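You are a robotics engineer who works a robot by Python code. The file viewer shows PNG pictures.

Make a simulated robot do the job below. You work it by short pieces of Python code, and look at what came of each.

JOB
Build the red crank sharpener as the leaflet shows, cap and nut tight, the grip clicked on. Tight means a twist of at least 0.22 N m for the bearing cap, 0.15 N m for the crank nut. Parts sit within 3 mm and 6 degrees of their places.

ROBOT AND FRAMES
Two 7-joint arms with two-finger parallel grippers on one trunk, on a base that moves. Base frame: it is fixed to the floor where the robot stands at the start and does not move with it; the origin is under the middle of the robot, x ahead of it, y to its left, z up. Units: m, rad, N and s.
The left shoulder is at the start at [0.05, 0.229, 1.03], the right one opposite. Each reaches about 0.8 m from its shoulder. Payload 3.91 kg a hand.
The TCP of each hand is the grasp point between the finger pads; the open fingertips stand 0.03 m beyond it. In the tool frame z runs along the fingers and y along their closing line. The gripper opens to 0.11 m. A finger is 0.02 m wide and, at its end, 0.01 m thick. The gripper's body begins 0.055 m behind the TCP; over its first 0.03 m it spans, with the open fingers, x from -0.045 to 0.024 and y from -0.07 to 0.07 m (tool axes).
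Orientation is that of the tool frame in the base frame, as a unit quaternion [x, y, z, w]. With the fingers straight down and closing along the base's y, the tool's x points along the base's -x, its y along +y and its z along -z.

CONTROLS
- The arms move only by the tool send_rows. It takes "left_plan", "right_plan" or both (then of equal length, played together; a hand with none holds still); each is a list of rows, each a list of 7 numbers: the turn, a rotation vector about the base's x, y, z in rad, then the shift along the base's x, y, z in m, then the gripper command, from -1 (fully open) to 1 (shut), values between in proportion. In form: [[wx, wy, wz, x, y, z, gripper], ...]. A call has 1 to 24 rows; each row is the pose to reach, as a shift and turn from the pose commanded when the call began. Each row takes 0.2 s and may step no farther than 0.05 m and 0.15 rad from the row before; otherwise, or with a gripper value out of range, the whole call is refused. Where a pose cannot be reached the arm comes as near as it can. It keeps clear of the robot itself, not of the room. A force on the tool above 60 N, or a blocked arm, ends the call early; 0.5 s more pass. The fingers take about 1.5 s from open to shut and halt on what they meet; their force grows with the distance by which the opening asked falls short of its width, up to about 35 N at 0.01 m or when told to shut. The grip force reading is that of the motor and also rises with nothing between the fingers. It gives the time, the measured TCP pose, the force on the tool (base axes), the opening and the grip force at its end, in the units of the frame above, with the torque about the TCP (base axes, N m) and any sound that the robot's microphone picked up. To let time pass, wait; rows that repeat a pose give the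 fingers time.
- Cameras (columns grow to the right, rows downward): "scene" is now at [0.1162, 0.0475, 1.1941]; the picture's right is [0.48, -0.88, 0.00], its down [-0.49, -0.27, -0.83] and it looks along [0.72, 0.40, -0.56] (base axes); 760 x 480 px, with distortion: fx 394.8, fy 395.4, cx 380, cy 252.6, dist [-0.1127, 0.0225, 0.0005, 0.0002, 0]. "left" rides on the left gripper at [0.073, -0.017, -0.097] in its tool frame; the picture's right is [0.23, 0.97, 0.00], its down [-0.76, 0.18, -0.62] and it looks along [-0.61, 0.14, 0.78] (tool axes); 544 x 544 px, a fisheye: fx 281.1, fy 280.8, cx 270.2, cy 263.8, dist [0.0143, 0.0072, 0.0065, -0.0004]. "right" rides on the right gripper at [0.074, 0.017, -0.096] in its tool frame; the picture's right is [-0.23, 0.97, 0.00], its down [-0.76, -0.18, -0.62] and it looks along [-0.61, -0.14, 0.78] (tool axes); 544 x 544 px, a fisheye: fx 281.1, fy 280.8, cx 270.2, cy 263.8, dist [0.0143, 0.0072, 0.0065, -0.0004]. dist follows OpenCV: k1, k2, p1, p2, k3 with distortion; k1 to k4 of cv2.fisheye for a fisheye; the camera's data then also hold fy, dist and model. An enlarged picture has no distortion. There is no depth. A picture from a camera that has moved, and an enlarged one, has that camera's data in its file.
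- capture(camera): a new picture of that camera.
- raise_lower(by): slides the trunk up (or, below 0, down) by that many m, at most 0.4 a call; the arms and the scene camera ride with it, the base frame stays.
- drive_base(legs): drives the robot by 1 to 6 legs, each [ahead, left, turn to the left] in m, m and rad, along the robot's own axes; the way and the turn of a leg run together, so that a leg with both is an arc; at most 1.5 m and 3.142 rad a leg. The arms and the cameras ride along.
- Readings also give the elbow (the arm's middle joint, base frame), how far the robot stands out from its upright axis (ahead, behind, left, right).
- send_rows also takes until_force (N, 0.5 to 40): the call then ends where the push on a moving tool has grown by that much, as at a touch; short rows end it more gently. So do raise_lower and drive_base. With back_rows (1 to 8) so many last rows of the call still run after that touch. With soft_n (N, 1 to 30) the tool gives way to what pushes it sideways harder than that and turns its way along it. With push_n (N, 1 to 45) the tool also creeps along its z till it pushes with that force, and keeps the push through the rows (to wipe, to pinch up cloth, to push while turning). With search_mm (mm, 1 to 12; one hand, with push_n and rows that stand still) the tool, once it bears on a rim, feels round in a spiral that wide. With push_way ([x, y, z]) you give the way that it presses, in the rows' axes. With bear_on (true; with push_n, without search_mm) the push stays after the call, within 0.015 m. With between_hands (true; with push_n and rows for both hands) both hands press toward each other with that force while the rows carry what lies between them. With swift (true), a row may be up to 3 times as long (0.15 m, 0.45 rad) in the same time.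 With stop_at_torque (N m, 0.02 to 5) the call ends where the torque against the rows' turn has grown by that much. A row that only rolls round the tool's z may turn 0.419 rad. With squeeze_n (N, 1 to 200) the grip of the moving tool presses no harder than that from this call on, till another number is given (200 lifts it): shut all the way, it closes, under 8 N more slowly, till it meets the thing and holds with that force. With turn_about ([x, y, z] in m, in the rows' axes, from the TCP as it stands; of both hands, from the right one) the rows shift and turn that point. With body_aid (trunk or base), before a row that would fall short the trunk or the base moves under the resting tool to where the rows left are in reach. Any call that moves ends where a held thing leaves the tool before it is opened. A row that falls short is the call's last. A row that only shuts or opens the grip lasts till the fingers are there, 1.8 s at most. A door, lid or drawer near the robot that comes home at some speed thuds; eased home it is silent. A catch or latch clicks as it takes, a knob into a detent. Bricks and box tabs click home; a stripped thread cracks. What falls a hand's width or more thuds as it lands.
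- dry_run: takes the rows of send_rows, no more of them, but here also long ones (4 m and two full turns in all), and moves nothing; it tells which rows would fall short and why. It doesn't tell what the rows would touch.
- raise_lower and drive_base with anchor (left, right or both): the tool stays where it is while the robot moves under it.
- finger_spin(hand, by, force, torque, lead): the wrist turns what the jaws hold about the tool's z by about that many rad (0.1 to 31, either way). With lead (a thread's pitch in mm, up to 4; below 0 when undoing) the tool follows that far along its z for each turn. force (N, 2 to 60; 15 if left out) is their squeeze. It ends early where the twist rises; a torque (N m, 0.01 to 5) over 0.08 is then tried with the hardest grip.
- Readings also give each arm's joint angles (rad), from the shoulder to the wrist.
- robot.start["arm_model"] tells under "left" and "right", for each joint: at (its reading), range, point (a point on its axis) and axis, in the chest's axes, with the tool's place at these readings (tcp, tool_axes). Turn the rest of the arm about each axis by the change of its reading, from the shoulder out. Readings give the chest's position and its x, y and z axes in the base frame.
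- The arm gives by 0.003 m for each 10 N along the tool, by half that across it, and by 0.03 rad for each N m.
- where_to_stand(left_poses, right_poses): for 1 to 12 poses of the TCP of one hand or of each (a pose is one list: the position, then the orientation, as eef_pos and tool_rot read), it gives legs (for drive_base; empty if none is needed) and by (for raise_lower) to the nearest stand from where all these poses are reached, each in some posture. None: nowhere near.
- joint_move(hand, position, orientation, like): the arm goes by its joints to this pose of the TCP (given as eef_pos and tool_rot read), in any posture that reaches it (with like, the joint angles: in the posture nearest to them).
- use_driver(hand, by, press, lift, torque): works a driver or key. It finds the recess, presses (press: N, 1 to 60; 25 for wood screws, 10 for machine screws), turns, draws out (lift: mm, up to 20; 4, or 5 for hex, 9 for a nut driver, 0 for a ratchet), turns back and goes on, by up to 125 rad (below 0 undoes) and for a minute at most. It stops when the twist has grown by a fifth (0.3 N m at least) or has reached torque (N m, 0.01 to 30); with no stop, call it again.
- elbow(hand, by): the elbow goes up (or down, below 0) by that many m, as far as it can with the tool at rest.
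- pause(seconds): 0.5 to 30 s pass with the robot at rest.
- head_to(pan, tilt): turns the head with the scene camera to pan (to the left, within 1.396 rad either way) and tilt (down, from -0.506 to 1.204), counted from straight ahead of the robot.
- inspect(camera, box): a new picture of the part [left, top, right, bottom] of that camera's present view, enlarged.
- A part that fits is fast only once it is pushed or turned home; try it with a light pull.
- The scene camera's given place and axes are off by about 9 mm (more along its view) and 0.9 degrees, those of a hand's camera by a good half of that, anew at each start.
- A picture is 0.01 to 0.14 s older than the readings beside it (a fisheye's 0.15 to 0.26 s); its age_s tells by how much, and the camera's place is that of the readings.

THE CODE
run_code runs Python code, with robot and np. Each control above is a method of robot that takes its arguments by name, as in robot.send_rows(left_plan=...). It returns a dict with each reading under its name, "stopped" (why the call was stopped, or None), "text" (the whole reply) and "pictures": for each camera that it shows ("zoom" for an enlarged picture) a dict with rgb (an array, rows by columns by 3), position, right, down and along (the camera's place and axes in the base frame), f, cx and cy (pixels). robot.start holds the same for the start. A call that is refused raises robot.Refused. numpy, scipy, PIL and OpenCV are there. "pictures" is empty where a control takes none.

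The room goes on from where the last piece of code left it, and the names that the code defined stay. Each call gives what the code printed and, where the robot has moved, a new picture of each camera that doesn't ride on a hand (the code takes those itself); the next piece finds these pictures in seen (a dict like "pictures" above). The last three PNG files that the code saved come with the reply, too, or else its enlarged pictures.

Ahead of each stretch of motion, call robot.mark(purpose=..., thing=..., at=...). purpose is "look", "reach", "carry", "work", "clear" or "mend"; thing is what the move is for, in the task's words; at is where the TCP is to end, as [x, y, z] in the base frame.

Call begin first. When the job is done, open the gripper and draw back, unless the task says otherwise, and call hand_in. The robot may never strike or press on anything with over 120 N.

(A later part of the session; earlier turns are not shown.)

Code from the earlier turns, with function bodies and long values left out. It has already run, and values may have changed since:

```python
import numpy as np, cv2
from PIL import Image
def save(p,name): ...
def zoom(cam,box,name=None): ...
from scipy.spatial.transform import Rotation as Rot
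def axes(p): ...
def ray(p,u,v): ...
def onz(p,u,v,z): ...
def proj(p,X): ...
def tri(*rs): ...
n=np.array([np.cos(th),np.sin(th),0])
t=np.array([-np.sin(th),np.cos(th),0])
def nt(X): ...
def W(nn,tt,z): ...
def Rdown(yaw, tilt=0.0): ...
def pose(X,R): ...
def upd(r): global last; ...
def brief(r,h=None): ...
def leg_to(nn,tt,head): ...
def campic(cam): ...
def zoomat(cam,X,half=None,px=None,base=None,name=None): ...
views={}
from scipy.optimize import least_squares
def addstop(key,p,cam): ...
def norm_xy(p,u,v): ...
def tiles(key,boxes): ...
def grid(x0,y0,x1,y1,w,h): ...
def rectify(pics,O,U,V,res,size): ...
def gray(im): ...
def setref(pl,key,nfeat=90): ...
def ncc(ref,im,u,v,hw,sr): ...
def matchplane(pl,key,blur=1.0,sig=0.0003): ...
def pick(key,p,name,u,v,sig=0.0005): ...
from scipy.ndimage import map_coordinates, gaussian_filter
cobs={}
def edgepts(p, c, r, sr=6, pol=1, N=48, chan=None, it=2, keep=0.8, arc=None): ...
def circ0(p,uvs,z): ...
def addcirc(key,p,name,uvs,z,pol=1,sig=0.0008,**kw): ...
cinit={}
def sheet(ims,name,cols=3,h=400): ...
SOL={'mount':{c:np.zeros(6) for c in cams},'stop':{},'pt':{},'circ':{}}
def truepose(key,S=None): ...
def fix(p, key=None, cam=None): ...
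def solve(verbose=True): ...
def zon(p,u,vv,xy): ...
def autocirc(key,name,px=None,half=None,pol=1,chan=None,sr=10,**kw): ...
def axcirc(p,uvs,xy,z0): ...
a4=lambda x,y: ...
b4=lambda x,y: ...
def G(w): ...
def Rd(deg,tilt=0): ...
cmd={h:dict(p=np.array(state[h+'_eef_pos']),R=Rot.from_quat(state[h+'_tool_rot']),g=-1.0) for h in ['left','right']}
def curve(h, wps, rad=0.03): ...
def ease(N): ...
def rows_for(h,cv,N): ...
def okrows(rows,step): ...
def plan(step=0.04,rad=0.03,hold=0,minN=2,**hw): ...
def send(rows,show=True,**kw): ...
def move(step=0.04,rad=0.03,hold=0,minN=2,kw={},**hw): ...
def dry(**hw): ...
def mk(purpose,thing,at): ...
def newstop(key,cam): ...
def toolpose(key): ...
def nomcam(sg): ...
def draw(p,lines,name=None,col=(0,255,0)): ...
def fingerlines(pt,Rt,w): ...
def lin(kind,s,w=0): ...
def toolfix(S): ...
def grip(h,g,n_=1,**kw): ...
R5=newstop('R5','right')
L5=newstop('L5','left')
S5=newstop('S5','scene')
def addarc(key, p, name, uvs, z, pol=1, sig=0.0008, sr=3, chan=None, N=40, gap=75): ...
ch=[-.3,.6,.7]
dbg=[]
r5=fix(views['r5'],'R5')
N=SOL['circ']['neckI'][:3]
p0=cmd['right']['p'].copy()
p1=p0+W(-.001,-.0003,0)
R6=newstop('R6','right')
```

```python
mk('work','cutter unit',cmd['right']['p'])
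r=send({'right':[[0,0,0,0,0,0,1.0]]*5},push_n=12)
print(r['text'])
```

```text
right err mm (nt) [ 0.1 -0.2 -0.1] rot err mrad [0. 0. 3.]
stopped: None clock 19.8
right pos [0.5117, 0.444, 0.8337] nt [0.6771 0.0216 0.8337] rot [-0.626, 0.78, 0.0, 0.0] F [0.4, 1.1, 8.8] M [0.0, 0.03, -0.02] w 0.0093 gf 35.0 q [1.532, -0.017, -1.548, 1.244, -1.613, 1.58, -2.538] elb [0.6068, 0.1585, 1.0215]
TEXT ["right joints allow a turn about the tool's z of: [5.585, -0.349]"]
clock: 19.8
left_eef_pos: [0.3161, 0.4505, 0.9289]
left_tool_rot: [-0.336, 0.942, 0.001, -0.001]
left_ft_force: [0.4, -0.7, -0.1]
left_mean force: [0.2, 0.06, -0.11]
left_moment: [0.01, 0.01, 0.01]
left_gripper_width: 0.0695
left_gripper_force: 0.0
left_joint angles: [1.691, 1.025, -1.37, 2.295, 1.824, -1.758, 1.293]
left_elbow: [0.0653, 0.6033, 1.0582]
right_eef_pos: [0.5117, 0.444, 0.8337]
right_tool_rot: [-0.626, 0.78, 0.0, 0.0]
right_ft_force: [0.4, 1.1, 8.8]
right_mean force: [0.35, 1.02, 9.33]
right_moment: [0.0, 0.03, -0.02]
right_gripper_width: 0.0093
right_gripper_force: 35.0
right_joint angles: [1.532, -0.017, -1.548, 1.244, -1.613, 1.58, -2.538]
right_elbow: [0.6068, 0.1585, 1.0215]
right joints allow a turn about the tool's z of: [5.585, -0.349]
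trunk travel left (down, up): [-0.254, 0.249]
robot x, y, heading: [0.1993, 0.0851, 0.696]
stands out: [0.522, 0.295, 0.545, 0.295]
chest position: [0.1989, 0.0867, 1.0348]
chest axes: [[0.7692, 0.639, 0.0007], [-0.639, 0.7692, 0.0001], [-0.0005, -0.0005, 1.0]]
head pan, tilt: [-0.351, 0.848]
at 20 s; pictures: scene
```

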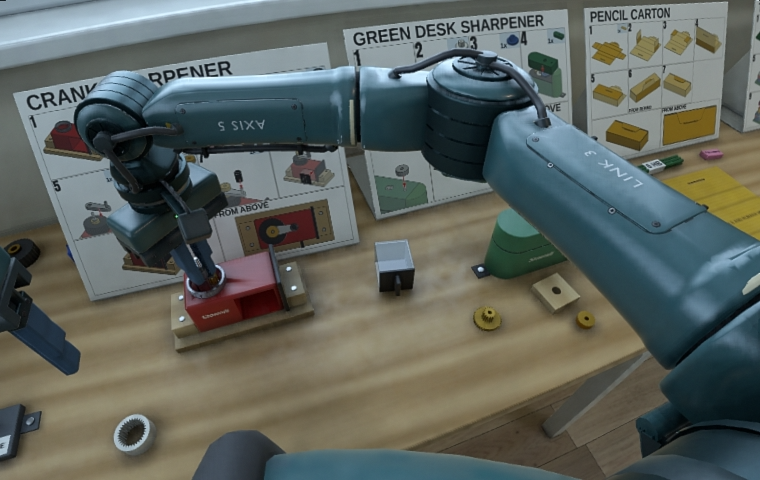

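```python
RG=SOL['circ']['ring'][:3]
pr=W(.63,-.17,.95)
mk('clear','cutter unit',pr)
r=grip('right',G(.03))
p0=cmd['right']['p'].copy()
r=move(right=[(p0+[0,0,.06],None,G(.04)),(W(.665,-.04,.93),None,G(.06)),(pr,Rd(30),G(.07))],left=[(np.array([RG[0],RG[1],.80]),Rd(0),G(.062))],hold=2)
R7=newstop('R7','right'); L7=newstop('L7','left'); S7=newstop('S7','scene')
views['r7']=zoomat('right',N+[0,0,.012],half=.036,base=fix(R7,'R7'),name='a.png')
views['s7']=zoomat('scene',N+[0,0,.012],half=.036,base=fix(S7,'S7'),name='b.png')
views['l7']=zoomat('left',RG,half=.03,base=fix(L7,'L7'),name='c.png')
```

```text
right err mm (nt) [0. 0. 0.] rot err mrad [-2.  0.  3.]
stopped: None clock 20.8
right pos [0.5117, 0.444, 0.8337] nt [0.6771 0.0216 0.8337] rot [-0.626, 0.78, -0.001, 0.0] F [-0.1, 0.5, -0.2] M [0.0, -0.02, 0.01] w 0.0305 gf 0.1 q [1.532, -0.019, -1.55, 1.244, -1.613, 1.581, -2.536] elb [0.6072, 0.1599, 1.0237]
TEXT ["right joints allow a turn about the tool's z of: [5.585, -0.349]"]
right err mm (nt) [-0.7 -1.7 -5.4] rot err mrad [-6.   0.5  1.7]
left err mm (nt) [-0.2  0.   0. ] rot err mrad [2.7 7.5 4.3]
stopped: None clock 23.1
right pos [0.5965, 0.2639, 0.9446] nt [ 0.6293 -0.1717  0.9446] rot [-0.568, 0.823, -0.003, 0.0] F [-0.8, 1.2, 0.3] M [0.0, 0.01, 0.01] w 0.0703 gf 0.0 q [1.7, 0.607, -1.41, 1.854, -1.401, 1.768, -2.384] elb [0.6883, -0.014, 1.0738]
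stopped: None clock 23.1
left pos [0.3257, 0.4465, 0.8] nt [0.5344 0.1409 0.8   ] rot [-0.337, 0.942, 0.0, -0.004] F [-1.2, 0.8, 0.4] M [0.0, 0.0, 0.04] w 0.0626 gf 0.0 q [1.403, 1.005, -1.573, 2.304, 1.414, -1.529, 1.293] elb [0.072, 0.6036, 1.0063]
TEXT ["left joints allow a turn about the tool's z of: [4.189, -1.745]", "right joints allow a turn about the tool's z of: [5.76, -0.524]"]
at 23 s; pictures: scene, a.png, b.png, c.png
```

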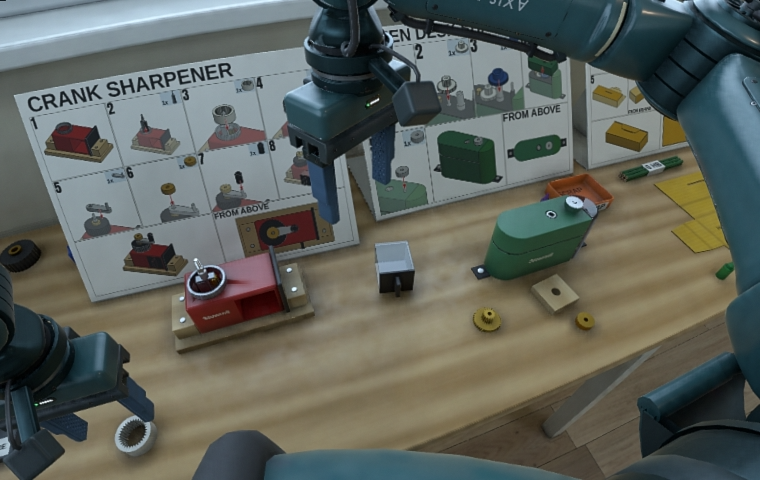

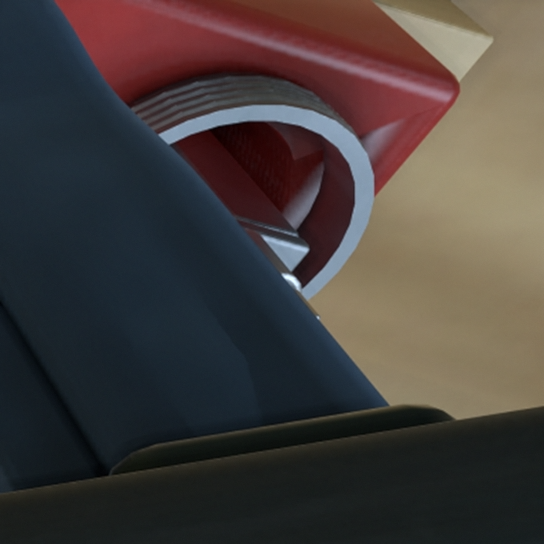

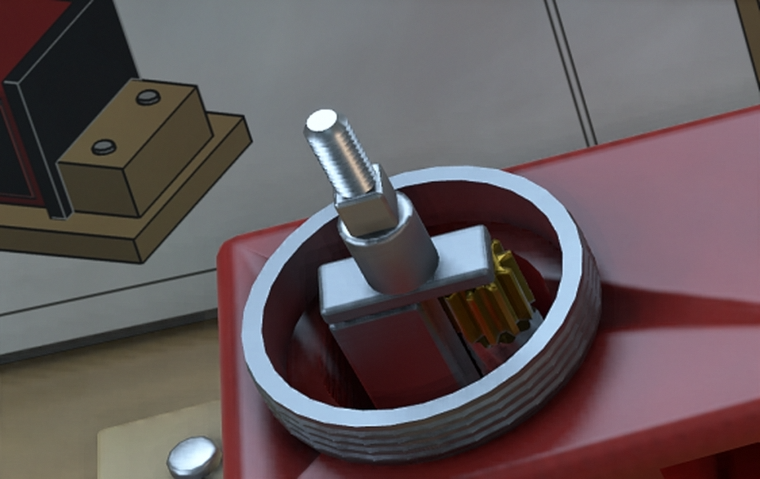

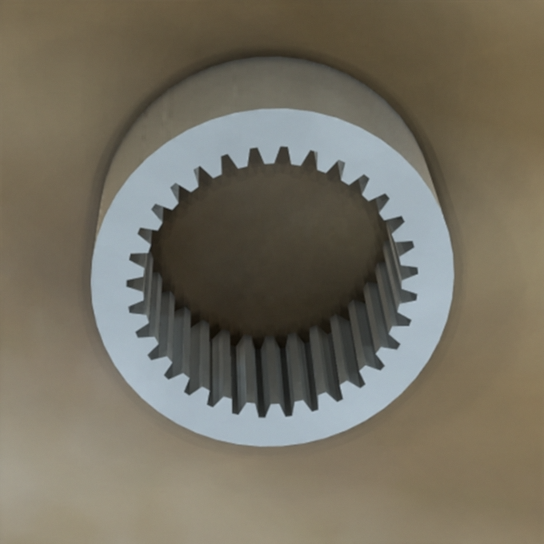

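```python
addarc('L7',views['l7'],'ring',[(91,275),(140,160),(275,108),(410,165),(454,280),(400,398),(275,446),(140,395),(92,290)],.7327,pol=1,N=60,sr=4)
addarc('S7',views['s7'],'neckI',[(262,340),(300,400),(390,408),(490,372),(560,285),(540,212),(480,182),(410,187)],.797,pol=-1,chan=ch)
addarc('R7',views['r7'],'neckI',[(180,138),(260,121),(335,148),(355,200),(310,280)],.797,pol=-1,chan=ch)
tiles('S7',grid(20,100,400,300,190,120)); matchplane('leaf1','S7')
pick('S7',views['s7'],'rivLB',193,455,.0009)
solve(False); dbg=[]
N=SOL['circ']['neckI'][:3]; RG=SOL['circ']['ring'][:3]; print(nt(N),nt(RG),SOL['circ']['ring'][3])
def topview(p,c,half,res=0.00005):
    k=int(2*half/res); return rectify([p],np.array(c)+n*half+t*half,-t,-n,res,(k,k))   # up = +n, right = -t
l7=fix(views['l7'],'L7'); s7=fix(views['s7'],'S7')
a=np.radians(np.arange(0,360,.25))
def prof(p,c,r):
    q=proj(p,c+r*(np.outer(np.cos(a),n)+np.outer(np.sin(a),t))); return map_coordinates(gray(p['rgb']),[q[:,1],q[:,0]],order=1)
for r_ in (.0145,.015,.0155,.016,.0165,.017):
    g=prof(l7,RG,r_); F=np.fft.rfft(g-g.mean()); k=np.abs(F[20:]).argmax()+20; print(r_,k,round(abs(F[k])/720,1),'tooth at deg',round(-np.degrees(np.angle(F[k]))/k%(360/k),2),'mean',g.mean().round())
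print('ring bottom',axcirc(l7,[(130,125),(190,75),(270,56),(350,75),(405,125)],RG,.717))
print('tip z',zon(s7,321,120,N))
zpl=zon(s7,321,120,N)[0]-(0.8309-0.7972)
cs=[nt(onz(s7,*q,zpl)) for q in [(487,226),(495,270),(319,266),(322,310)]]; print(zpl,cs,np.mean(cs,0))
d=cs[0]+cs[1]-cs[2]-cs[3]; print('pinion dir',np.degrees(np.arctan2(d[1],d[0]))%360)
im=topview(s7,[N[0],N[1],zpl-.004],.025); Image.fromarray((np.clip(im/255*1.8,0,1)**.8*255).astype(np.uint8)).save('a.png')
r5=fix(views['r3_cut'],'R3'); c3=SOL['pt']['cutTip']
im=topview(r5,[c3[0],c3[1],.7972-.004],.025); Image.fromarray((np.clip(im/255*1.8,0,1)**.8*255).astype(np.uint8)).save('b.png')
im=topview(fix(views['r4_f'],'R4'),[c3[0],c3[1],.7972-.004],.025); Image.fromarray((np.clip(im/255*1.8,0,1)**.8*255).astype(np.uint8)).save('c.png')
```

```text
L7 ring [0.5348 0.1413 0.7327] 0.02102 err 4e-06 58
S7 neckI [0.677  0.0222 0.797 ] 0.02137 err 3.3e-05 37
R7 neckI [0.6782 0.0222 0.797 ] 0.0213 err 3.8e-05 38
leaf1 S7 67 res px 0.23
[0.6774 0.0223 0.797 ] [0.5346 0.141  0.7328] 0.020969309069137878
0.0145 30 7.6 tooth at deg 3.62 mean 70.0
0.015 32 43.6 tooth at deg 4.57 mean 96.0
0.0155 32 68.4 tooth at deg 4.54 mean 120.0
0.016 32 65.8 tooth at deg 4.55 mean 131.0
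0.0165 32 57.4 tooth at deg 4.57 mean 141.0
0.017 32 2.9 tooth at deg 4.61 mean 174.0
ring bottom (array([0.7143, 0.0209]), np.float64(0.00014182003769233967))
tip z (np.float64(0.8362551653710422), np.float64(0.0003982905195518528))
0.8025551653710422 [array([0.6814, 0.0096, 0.8026]), array([0.6725, 0.0091, 0.8026]), array([0.6819, 0.0334, 0.8026]), array([0.6733, 0.0333, 0.8026])] [0.6773 0.0214 0.8026]
pinion dir 268.337233334487
at 23 s; pictures: a.png, b.png, c.png
```

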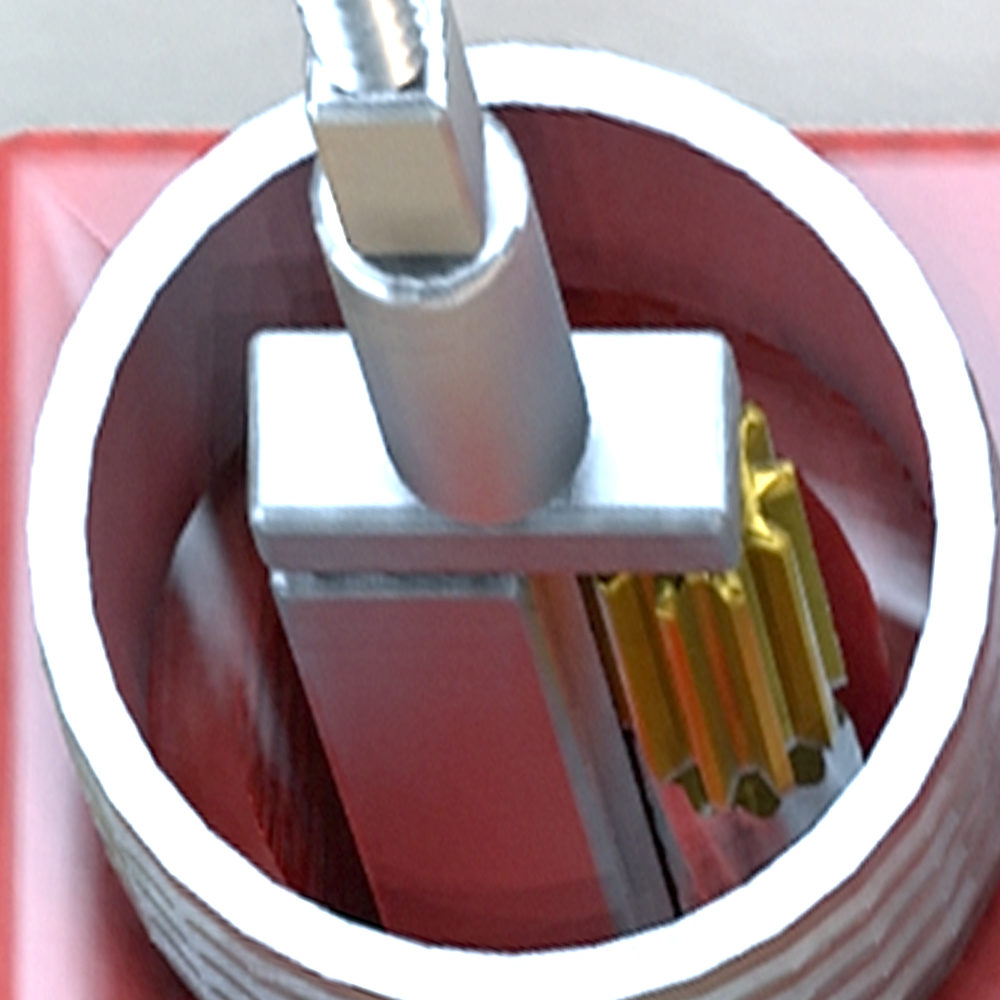

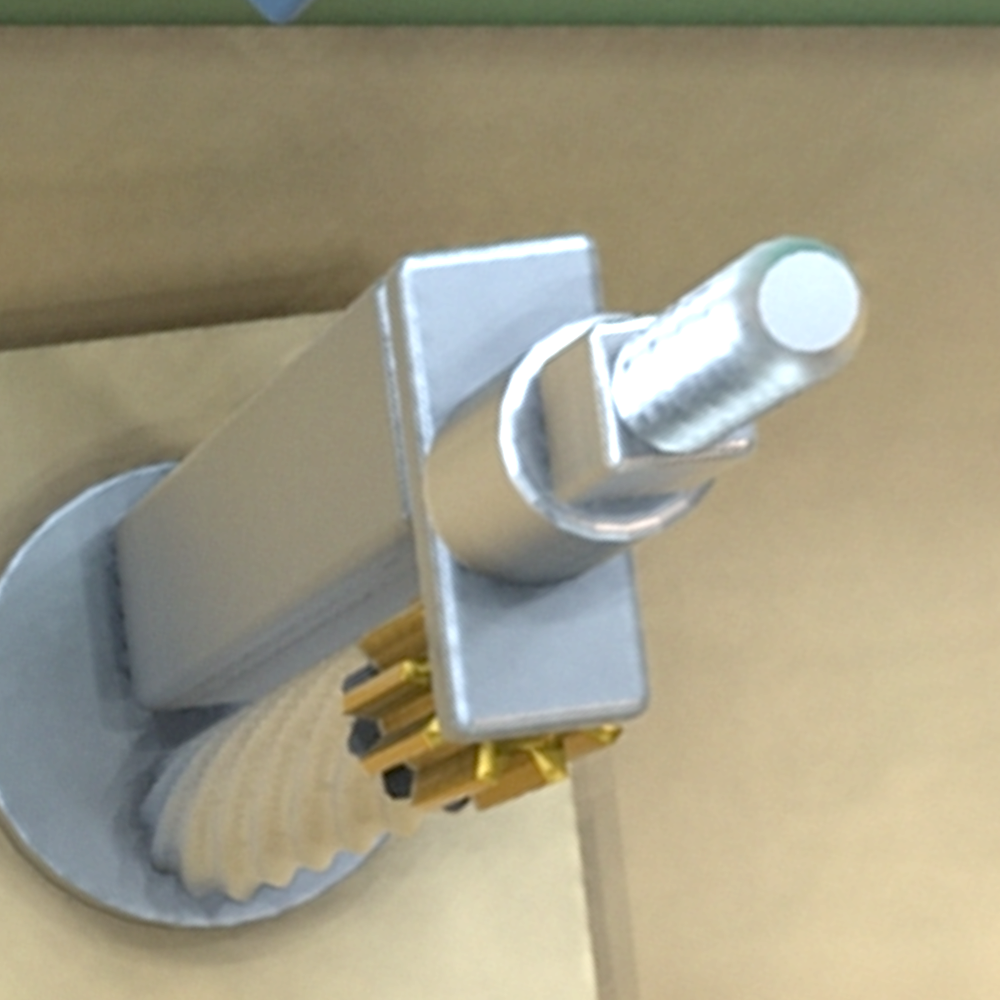

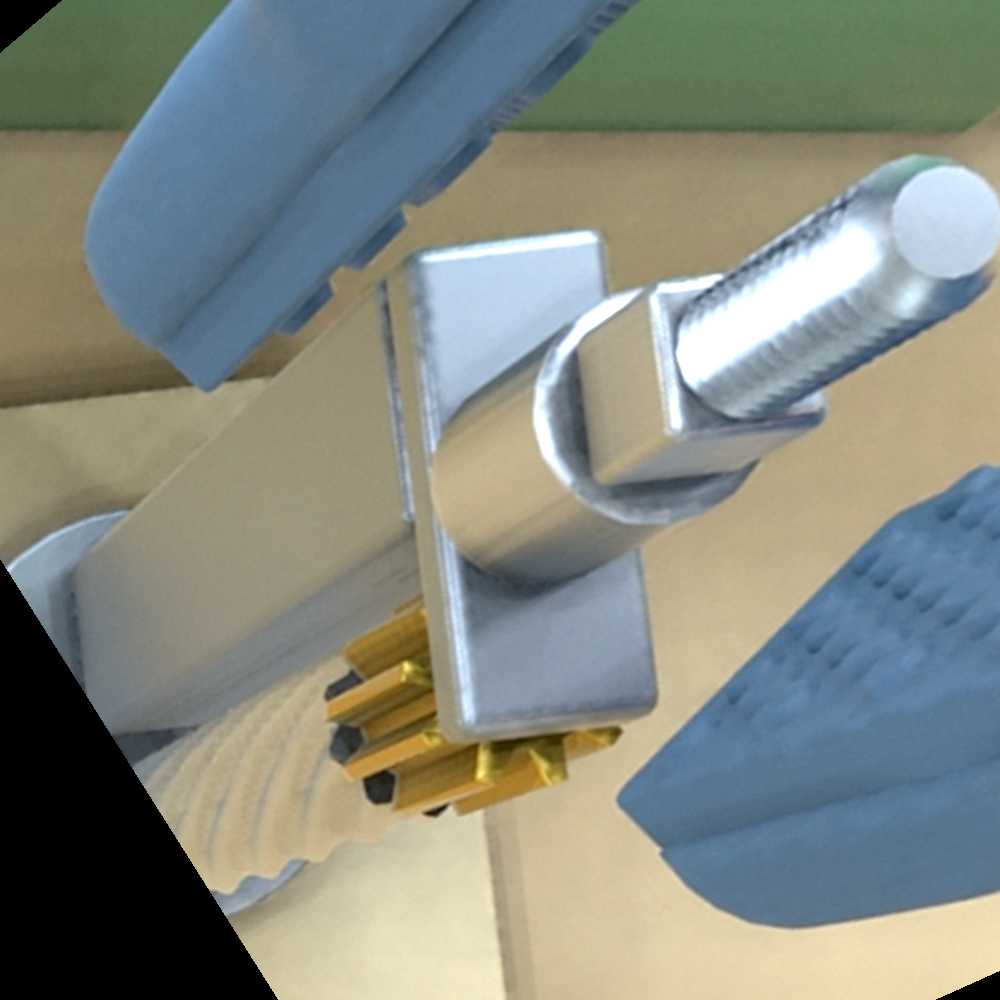

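```python
pt,Rt=toolpose('L7'); print(nt(pt),nt(cmd['left']['p']),nt(Rt[:,2]))
off=cmd['left']['p']-pt
gz=RG[2]-.0055+.03
mk('reach','ring gear',[RG[0],RG[1],gz])
r=move(left=[(np.array([RG[0],RG[1],gz])+off*.5,None,G(.056))],step=0.02)
r=grip('left',1.0)
L8=newstop('L8','left')
views['l8']=zoomat('left',RG,half=.034,base=fix(L8,'L8'),name='a.png')
views['s8']=zoomat('scene',RG,half=.036,base=fix(S7,'S7'),name='b.png')
```

```text
[0.5353 0.1415 0.7985] [0.5346 0.1409 0.8   ] [-0.0055  0.0023 -1.    ]
left err mm (nt) [ 0.1 -0.6 -0.6] rot err mrad [3.2 3.1 4.3]
stopped: None clock 24.6
left pos [0.3262, 0.4458, 0.7574] nt [0.5344 0.14   0.7574] rot [-0.337, 0.942, 0.001, -0.002] F [0.4, -0.3, 0.2] M [-0.04, -0.01, 0.02] w 0.0553 gf 0.0 q [1.311, 0.991, -1.628, 2.272, 1.285, -1.456, 1.293] elb [0.0692, 0.601, 0.9902]
TEXT ["left joints allow a turn about the tool's z of: [4.363, -1.745]"]
left err mm (nt) [ 0.1 -0.5 -0.4] rot err mrad [3.2 3.1 4.3]
stopped: None clock 25.6
left pos [0.3262, 0.4458, 0.7575] nt [0.5344 0.14   0.7575] rot [-0.337, 0.942, 0.001, -0.002] F [0.3, -0.7, 0.8] M [0.02, 0.0, 0.0] w 0.0405 gf 34.2 q [1.311, 0.991, -1.628, 2.272, 1.285, -1.457, 1.293] elb [0.0692, 0.601, 0.9902]
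TEXT ["left joints allow a turn about the tool's z of: [4.363, -1.745]"]
at 26 s; pictures: scene, a.png, b.png
```

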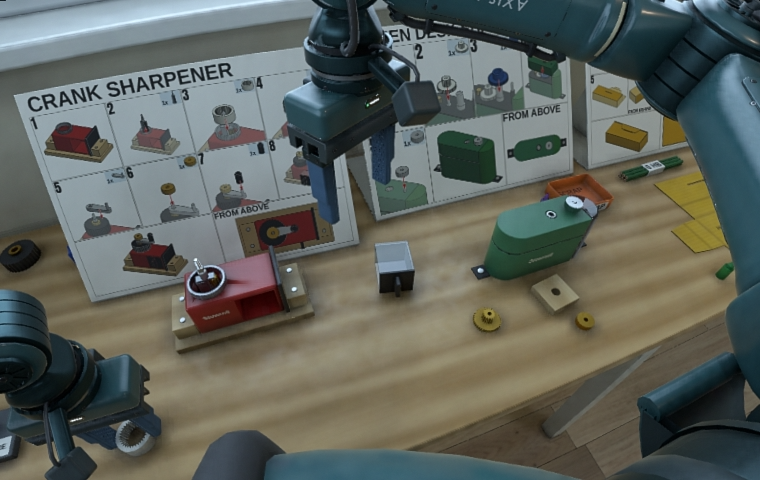

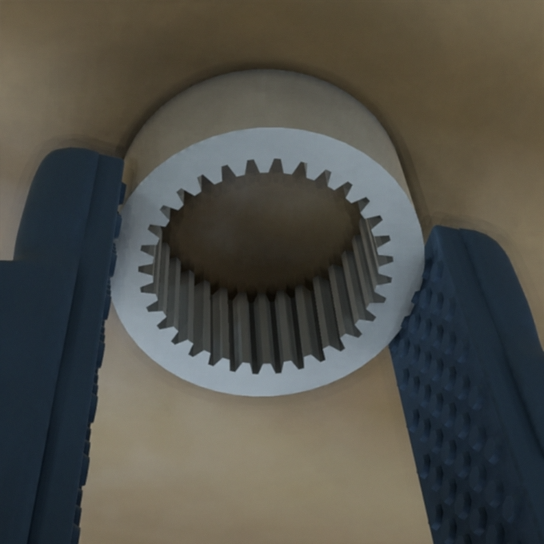

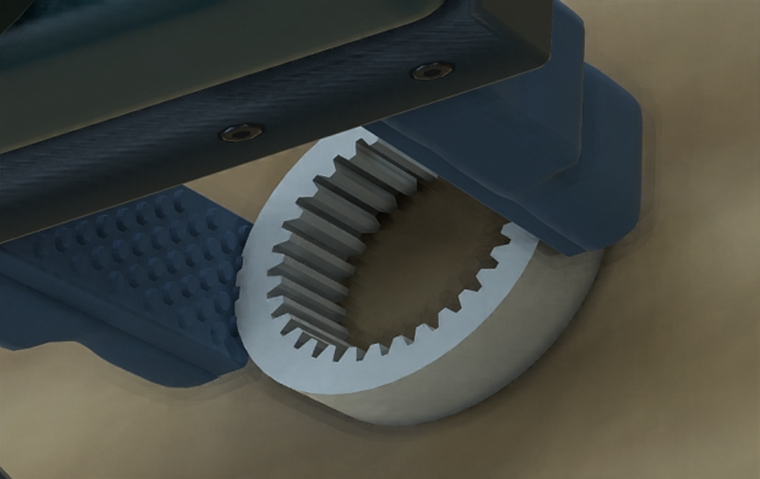

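```python
p0=cmd['left']['p'].copy()
mk('carry','ring gear',[N[0],N[1],.828])
wps=[(p0+[0,0,.05],None),(W(.60,.10,.895),Rd(-4)),(np.array([N[0],N[1],.90]),Rd(-6.5)),(np.array([N[0],N[1],.849]),None)]
rr=dry(left=[(w[0],w[1] or Rd(-3)) for w in wps])
if 'every row' in rr['text']:
    r=move(left=wps,rad=0.018,step=0.035,hold=2)
    L9=newstop('L9','left'); S9=newstop('S9','scene'); R9=newstop('R9','right')
    views['l9']=zoomat('left',N+[0,0,.016],half=.036,base=fix(L9,'L9'),name='a.png')
    views['s9']=zoomat('scene',N+[0,0,.016],half=.036,base=fix(S9,'S9'),name='b.png')
```

```text
every row is in reach
left err mm (nt) [-0.2 -0.1 -0.5] rot err mrad [2.6 1.1 2.6]
stopped: None clock 28.5
left pos [0.5114, 0.4445, 0.8485] nt [0.6772 0.0221 0.8485] rot [-0.282, 0.959, 0.001, -0.001] F [0.3, 0.4, 0.6] M [0.0, 0.01, -0.01] w 0.0405 gf 35.1 q [1.552, 0.45, -1.518, 1.634, 1.555, -1.62, 1.063] elb [0.2386, 0.5682, 1.0244]
TEXT ["left joints allow a turn about the tool's z of: [4.014, -1.92]"]
at 29 s; pictures: scene, a.png, b.png
```

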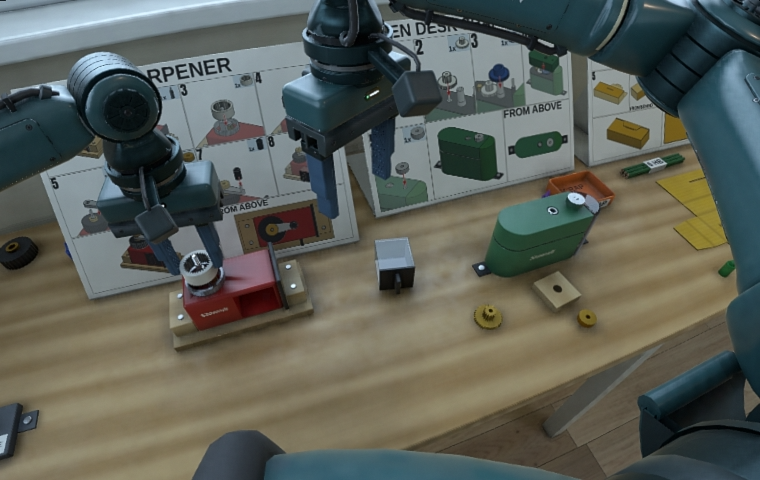

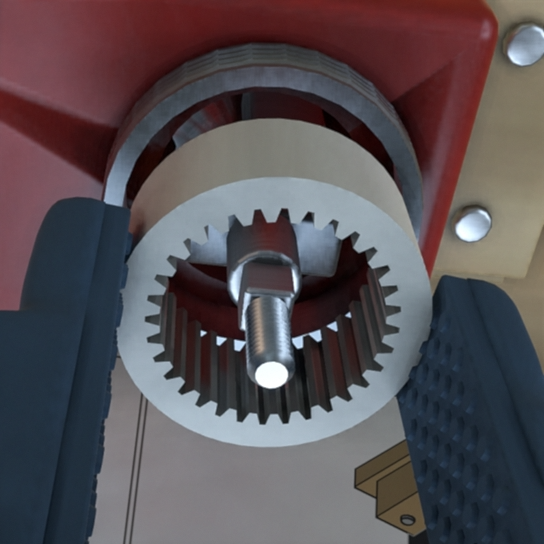

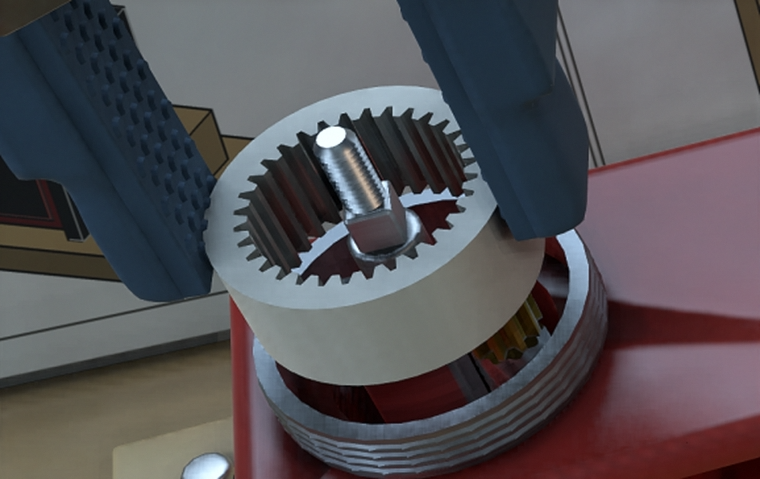

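```python
dbg=[]
addarc('L9',views['l9'],'neckI',[(127,190),(160,130),(215,97),(270,88),(330,103),(380,145),(400,200)],.797,pol=-1,chan=ch)
addarc('S9',views['s9'],'neckI',[(277,370),(310,407),(390,425),(490,393),(555,328),(571,275),(558,240)],.797,pol=-1,chan=ch)
pick('L9',views['l9'],'rivLB',472,224,.001); pick('L9',views['l9'],'rivLF',524,44,.0015)
pick('L9',views['l9'],'shaftTip',272,375,.0008); pick('S9',views['s9'],'shaftTip',331,136.5,.0005); pick('S7',views['s7'],'shaftTip',321,120,.0005)
tiles('S9',grid(20,100,400,300,190,120)); matchplane('leaf1','S9')
tiles('L9',grid(0,130,330,340,140,140)); matchplane('leaf1','L9')
solve(False)
addarc('L9',views['l9'],'ring9',[(135,250),(185,198),(270,178),(360,198),(420,262),(431,310),(400,388),(330,437),(265,446),(180,422),(130,370)],.824,pol=0,N=60)
addarc('S9',views['s9'],'ring9',[(204,240),(235,292),(310,308),(400,290),(470,240),(495,205)],.824,pol=1,N=40)
solve(False); sheet(dbg,'a.png',2); dbg=[]
N=SOL['circ']['neckI'][:3]; c=SOL['circ']['ring9']; print('ring-neck mm',nt(c[:3]-N)*1e3,c[3],'tip-neck',nt(SOL['pt']['shaftTip']-N)*1e3,'neck',nt(N),'tool',nt(toolpose('L9')[0]))
l9=fix(views['l9'],'L9'); s9=fix(views['s9'],'S9')
for P_,uv in [(l9,[(145,180),(200,133),(265,118),(340,133),(395,190)]),(s9,[(245,320),(290,370),(370,385),(460,360),(530,295)])]:
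    cc,rr_=circ0(P_,uv,c[2]-.018); print('bottom',nt(cc-N)*1e3,rr_)
g=prof(l9,c[:3],.016); F=np.fft.rfft(g-g.mean()); print('tooth at',(-np.degrees(np.angle(F[32]))/32)%11.25)
```

```text
L9 neckI [0.6765 0.022  0.797 ] 0.02133 err 3.3e-05 36
S9 neckI [0.677  0.0223 0.797 ] 0.02137 err 1.7e-05 38
leaf1 S9 40 res px 0.28
leaf1 L9 11 res px 0.79
L9 ring9 [0.6779 0.0226 0.824 ] 0.02103 err 3e-06 53
S9 ring9 [0.6773 0.0226 0.824 ] 0.0209 err 7e-06 38
ring-neck mm [ 1.1089  0.5264 26.2699] 0.021181838703836914 tip-neck [ 0.3855 -0.2344 38.9802] neck [0.6773 0.0222 0.7969] tool [0.678  0.0226 0.8488]
bottom [0.4107 0.229  8.2699] 0.020642036640560354
bottom [1.373  0.509  8.2699] 0.02169003498750549
tooth at 9.287855
at 29 s; pictures: a.png
```

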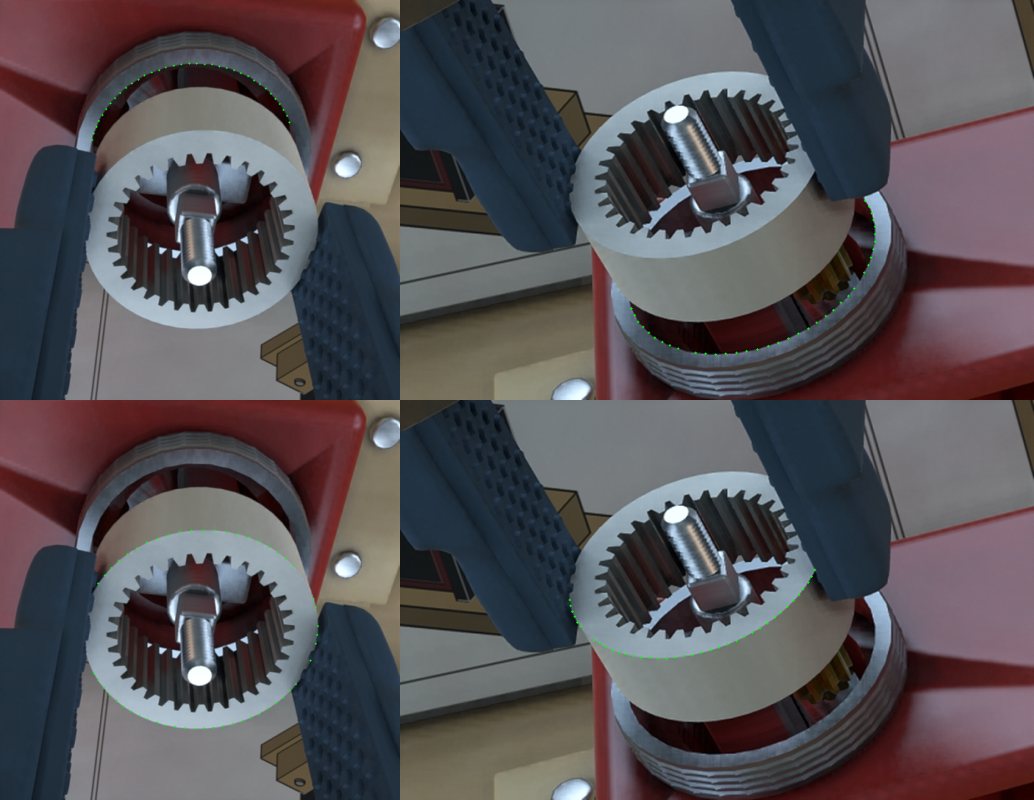

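```python
p0=cmd['left']['p'].copy(); p1=p0+W(-.0009,-.00045,0)
r=move(left=[(p1+[0,0,-.003],None),(p1+[0,0,-.025],None)],step=0.004,rad=0.002,kw=dict(until_force=5))
L10=newstop('L10','left')
views['l10']=zoomat('left',N+[0,0,.008],half=.036,base=fix(L10,'L10'),name='a.png')
views['s10']=zoomat('scene',N+[0,0,.008],half=.036,base=fix(S9,'S9'),name='b.png')
```

```text
left err mm (nt) [ 1.  0. 14.] rot err mrad [ 1.8 -0.8  2.6]
stopped: stopped in row 6 (left hand): the force on the tool changed by as much as was asked; the commanded pose now lies on the row's line, as far along as the tool got clock 30.3
left pos [0.5118, 0.4444, 0.8379] nt [0.6775 0.0218 0.8379] rot [-0.282, 0.959, 0.001, 0.0] F [0.6, 0.1, -1.0] M [0.0, -0.11, -0.01] w 0.0405 gf 34.3 q [1.532, 0.45, -1.525, 1.637, 1.538, -1.604, 1.065] elb [0.2377, 0.5681, 1.0171]
TEXT ["left joints allow a turn about the tool's z of: [4.014, -1.92]", "stopped in row 6 (left hand): the force on the tool changed by as much as was asked; the commanded pose now lies on the row's line, as far along as the tool got"]
at 30 s; pictures: scene, a.png, b.png
```

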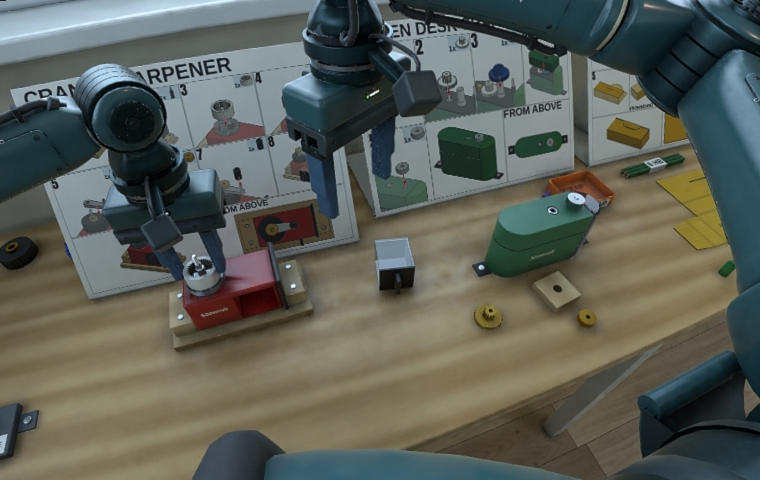

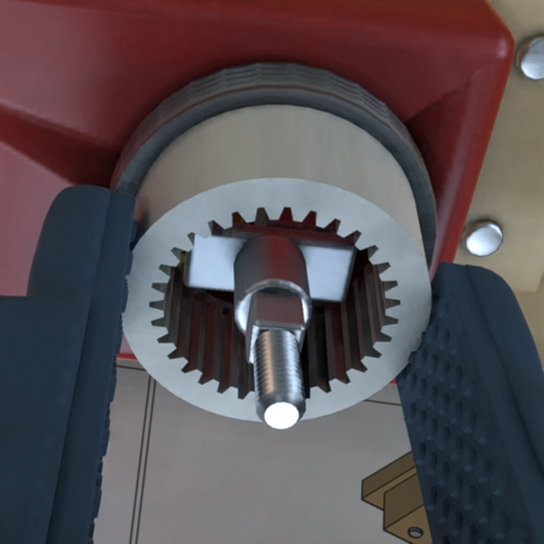

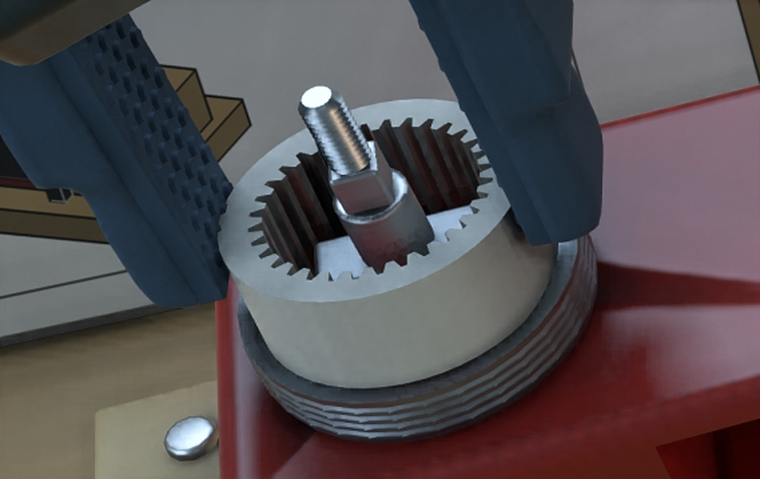

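```python
def ellpts(p,uvs,pol=0,sr=3,N=50,chan=None):
    # edge points along an arc through the given picks (ellipse fit in the picture)
    uv=np.array(uvs,np.float32); (cx,cy),(A,B),ang=cv2.fitEllipse(uv); ang=np.radians(ang); M=np.array([[np.cos(ang),-np.sin(ang)],[np.sin(ang),np.cos(ang)]])@np.diag([A/2,B/2])
    u=np.linalg.solve(M,(uv-[cx,cy]).T).T; a=np.unwrap(np.arctan2(u[:,1],u[:,0])); aa=np.linspace(a[0],a[-1],N)
    q=np.c_[np.cos(aa),np.sin(aa)]@M.T+[cx,cy]; nr=np.c_[np.cos(aa),np.sin(aa)]@np.linalg.inv(M); nr/=np.linalg.norm(nr,axis=1)[:,None]
    im=p['rgb'].astype(float); g=gaussian_filter(im.mean(2) if chan is None else im@np.array(chan,float),.8); s=np.arange(-sr,sr+.01,.25); out=[]
    for qi,ni in zip(q,nr):
        xy=qi+s[:,None]*ni; d=-np.gradient(map_coordinates(g,[xy[:,1],xy[:,0]],order=3,prefilter=False,mode='nearest')); d=d*pol if pol else abs(d); out.append(qi+s[d.argmax()]*ni)
    return np.array(out)
def circle3d(sets,c0,r,free_r=False):
    RS=[(np.array(p['position']),np.array([ray(p,u,v)[1] for u,v in pts]),dz,rr) for p,pts,dz,rr in sets]
    def f(x):
        ax=np.array([0,0,1.])+x[3]*n+x[4]*t; ax/=np.linalg.norm(ax); out=[]
        for o,D,dz,rr in RS:
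            c=x[:3]+dz*ax; Q=o+D*(((c-o)@ax)/(D@ax))[:,None]; out.append(np.linalg.norm(Q-c,axis=1)-(rr or (x[5] if free_r else r)))
        return np.r_[np.concatenate(out),(x[5]-r)*(1e-3 if free_r else 1)]
    s=least_squares(f,np.r_[c0,0,0,r],loss='cauchy',f_scale=5e-5,x_scale=[1e-3]*3+[.02]*2+[1e-3])
    print('centre-neck mm',np.round(nt(s.x[:3]-N)*1e3,2),'axis leans to (n,t) deg',np.round(np.degrees(s.x[3:5]),2),'r',round(s.x[5],5),'res',round(np.median(abs(s.fun)),6)); return s.x
addarc('L10',views['l10'],'neckO',[(117,190),(160,128),(215,97),(275,88),(340,103),(400,155),(432,225)],.797,pol=0,sr=2)
pick('L10',views['l10'],'rivLB',483,238,.001); pick('L10',views['l10'],'rivLF',536,58,.002)
cobs.pop(('L10','neckO'))
tiles('L10',grid(0,130,330,340,140,140)); matchplane('leaf1','L10'); solve(False); dbg=[]
l10=fix(views['l10'],'L10'); s10=fix(views['s10'],'S9')
e1=ellpts(l10,[(138,248),(185,202),(275,178),(365,202),(420,255),(431,300),(400,370),(335,412)],sr=4)
e2=ellpts(s10,[(219,240),(245,285),(320,302),(410,283),(480,238),(505,205)],sr=4,pol=1)
e3=ellpts(s10,[(226,210),(255,165),(305,130),(360,108),(410,99),(450,102)],sr=4,pol=1)
x=circle3d([(l10,e1,0,None)],N+[0,0,.016],.02097)
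x=circle3d([(s10,np.r_[e2,e3],0,None)],N+[0,0,.016],.02097)
x=circle3d([(l10,e1,0,None),(s10,np.r_[e2,e3],0,None)],N+[0,0,.016],.02097)
print('tool',nt(toolpose('L10')[0]-N)*1e3, 'tip',nt(tri(ray(l10,281.5,415),ray(s10,316,96))[0]-N)*1e3)
```

```text
L10 neckO [0.6754 0.0225 0.797 ] 0.02321 err 8.7e-05 29
leaf1 L10 9 res px 0.8
centre-neck mm [ 0.25 -0.03 16.8 ] axis leans to (n,t) deg [ 6.42 -1.25] r 0.02097 res 1.5e-05
centre-neck mm [ 0.33 -0.21 16.75] axis leans to (n,t) deg [ 6.5 -1.3] r 0.02097 res 1.9e-05
centre-neck mm [ 0.3  -0.19 16.78] axis leans to (n,t) deg [ 6.48 -1.27] r 0.02097 res 4e-05
tool [ 0.1046  0.1027 41.2007] tip [-0.6176 -0.396  39.9725]
at 30 s; pictures: 308_zoom.png, 309_zoom.png, 310_zoom.png
```

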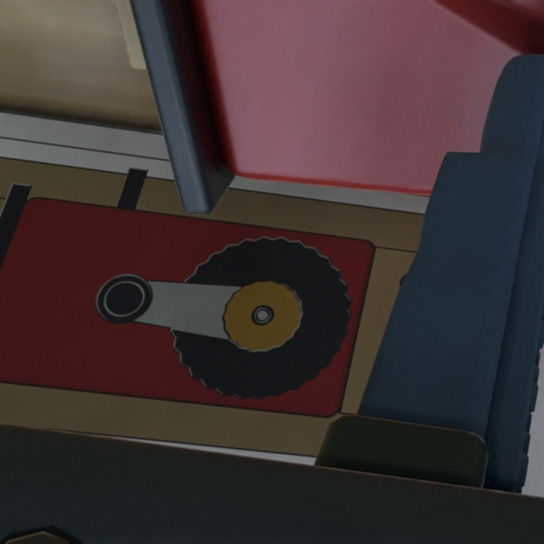

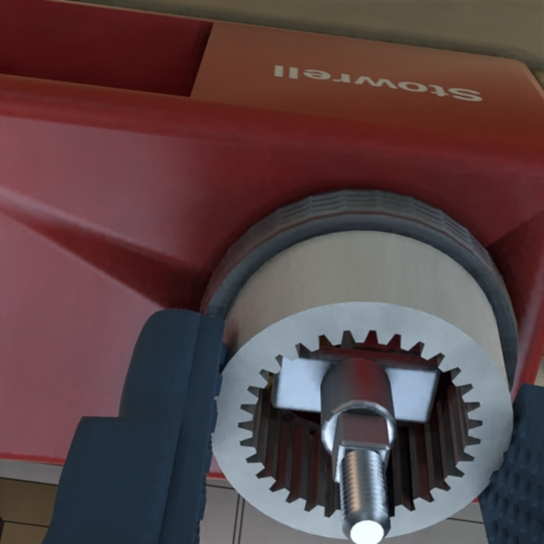

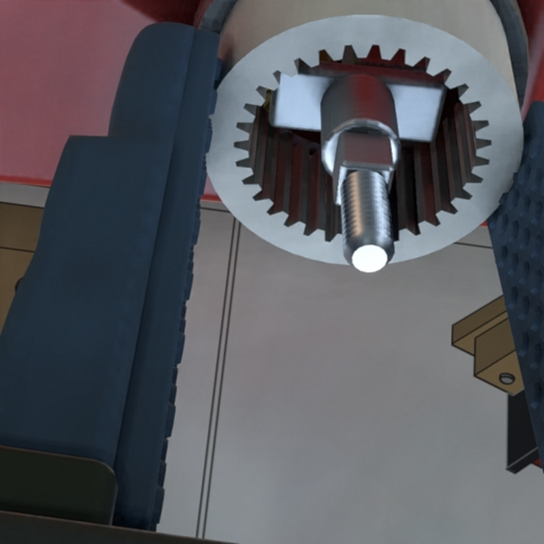

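```python
top=x[:3]; ax=np.array([0,0,1.])+x[3]*n+x[4]*t; ax/=np.linalg.norm(ax); bot=top-.018*ax
rv=np.cross(ax,[0,0,1.]); rv*=np.arcsin(np.linalg.norm(rv))/np.linalg.norm(rv)
pt,Rt=toolpose('L10'); c0=cmd['left']['p'].copy(); R0c=cmd['left']['R']
def ringwp(frac,botpos):
    Q=Rot.from_rotvec(rv*frac); return (c0+(botpos+Q.apply(pt-bot)-pt),Q*R0c)
B=lambda dn,dz: N+n*dn+np.array([0,0,dz])
mk('mend','ring gear',[N[0],N[1],.828])
wps=[ringwp(.4,B(0.0,-.0008)),ringwp(1,B(0.0001,-.003))]
print([nt(w[0]-c0)*1e3 for w in wps])
r=move(left=wps,step=0.005,rad=0.001,kw=dict(until_force=6))
L11=newstop('L11','left')
views['l11']=zoomat('left',N+[0,0,.008],half=.036,base=fix(L11,'L11'),name='a.png')
views['s11']=zoomat('scene',N+[0,0,.008],half=.036,base=fix(S9,'S9'),name='b.png')
```

```text
[array([-0.1807,  0.1701,  0.3444]), array([-2.9401,  0.7298, -1.9647])]
left err mm (nt) [-0.6  0.8 -0. ] rot err mrad [-1.7  5.4  4.9]
stopped: None clock 32.4
left pos [0.5081, 0.4433, 0.8359] nt [0.6739 0.0233 0.8359] rot [-0.283, 0.958, 0.01, 0.054] F [0.4, 0.0, -0.5] M [-0.03, 0.03, 0.02] w 0.0405 gf 34.9 q [1.527, 0.501, -1.529, 1.751, 1.443, -1.541, 1.127] elb [0.2245, 0.5759, 1.0168]
TEXT ["left joints allow a turn about the tool's z of: [4.014, -1.92]"]
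at 32 s; pictures: scene, a.png, b.png
```

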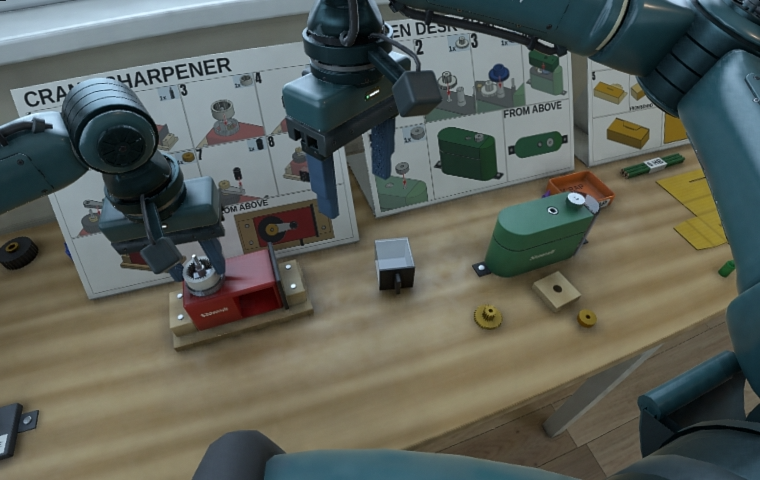

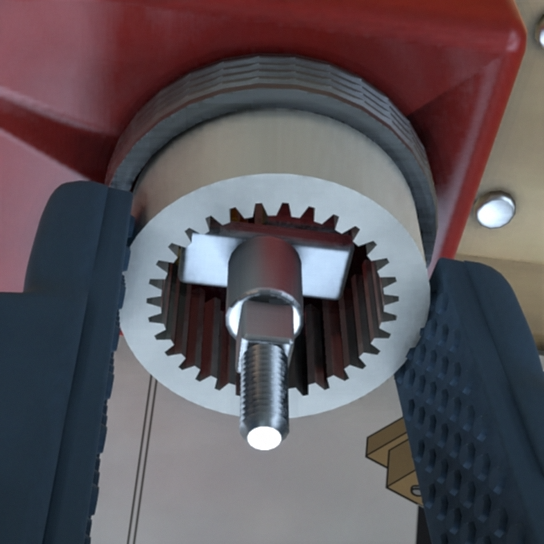

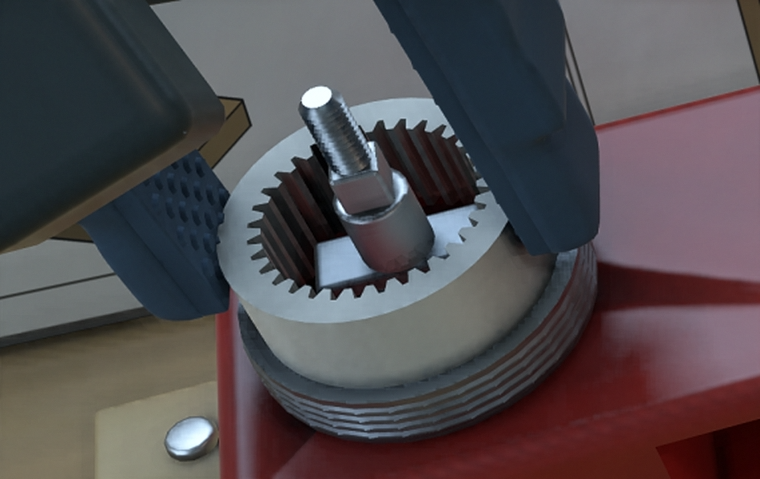

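```python
mk('carry','ring gear',[N[0],N[1],.828])
p0=cmd['left']['p'].copy()
r=move(left=[(p0+[0,0,-.012],None)],step=0.003,kw=dict(until_force=6))
L12=newstop('L12','left')
views['l12']=zoomat('left',N+[0,0,.008],half=.036,base=fix(L12,'L12'),name='a.png')
views['s12']=zoomat('scene',N+[0,0,.008],half=.036,base=fix(S9,'S9'),name='b.png')
```

```text
left err mm (nt) [-0.9  0.2  5.3] rot err mrad [2.  3.8 5.1]
stopped: stopped in row 7 (left hand): the force on the tool changed by as much as was asked; the commanded pose now lies on the row's line, as far along as the tool got clock 34.4
left pos [0.508, 0.4428, 0.8292] nt [0.6735 0.023  0.8292] rot [-0.283, 0.958, 0.012, 0.054] F [-0.3, -0.5, 0.2] M [0.01, -0.02, -0.01] w 0.0406 gf 34.7 q [1.513, 0.497, -1.536, 1.749, 1.426, -1.532, 1.131] elb [0.2222, 0.5749, 1.0148]
TEXT ["left joints allow a turn about the tool's z of: [4.014, -1.92]", "stopped in row 7 (left hand): the force on the tool changed by as much as was asked; the commanded pose now lies on the row's line, as far along as the tool got"]
at 34 s; pictures: scene, a.png, b.png
```

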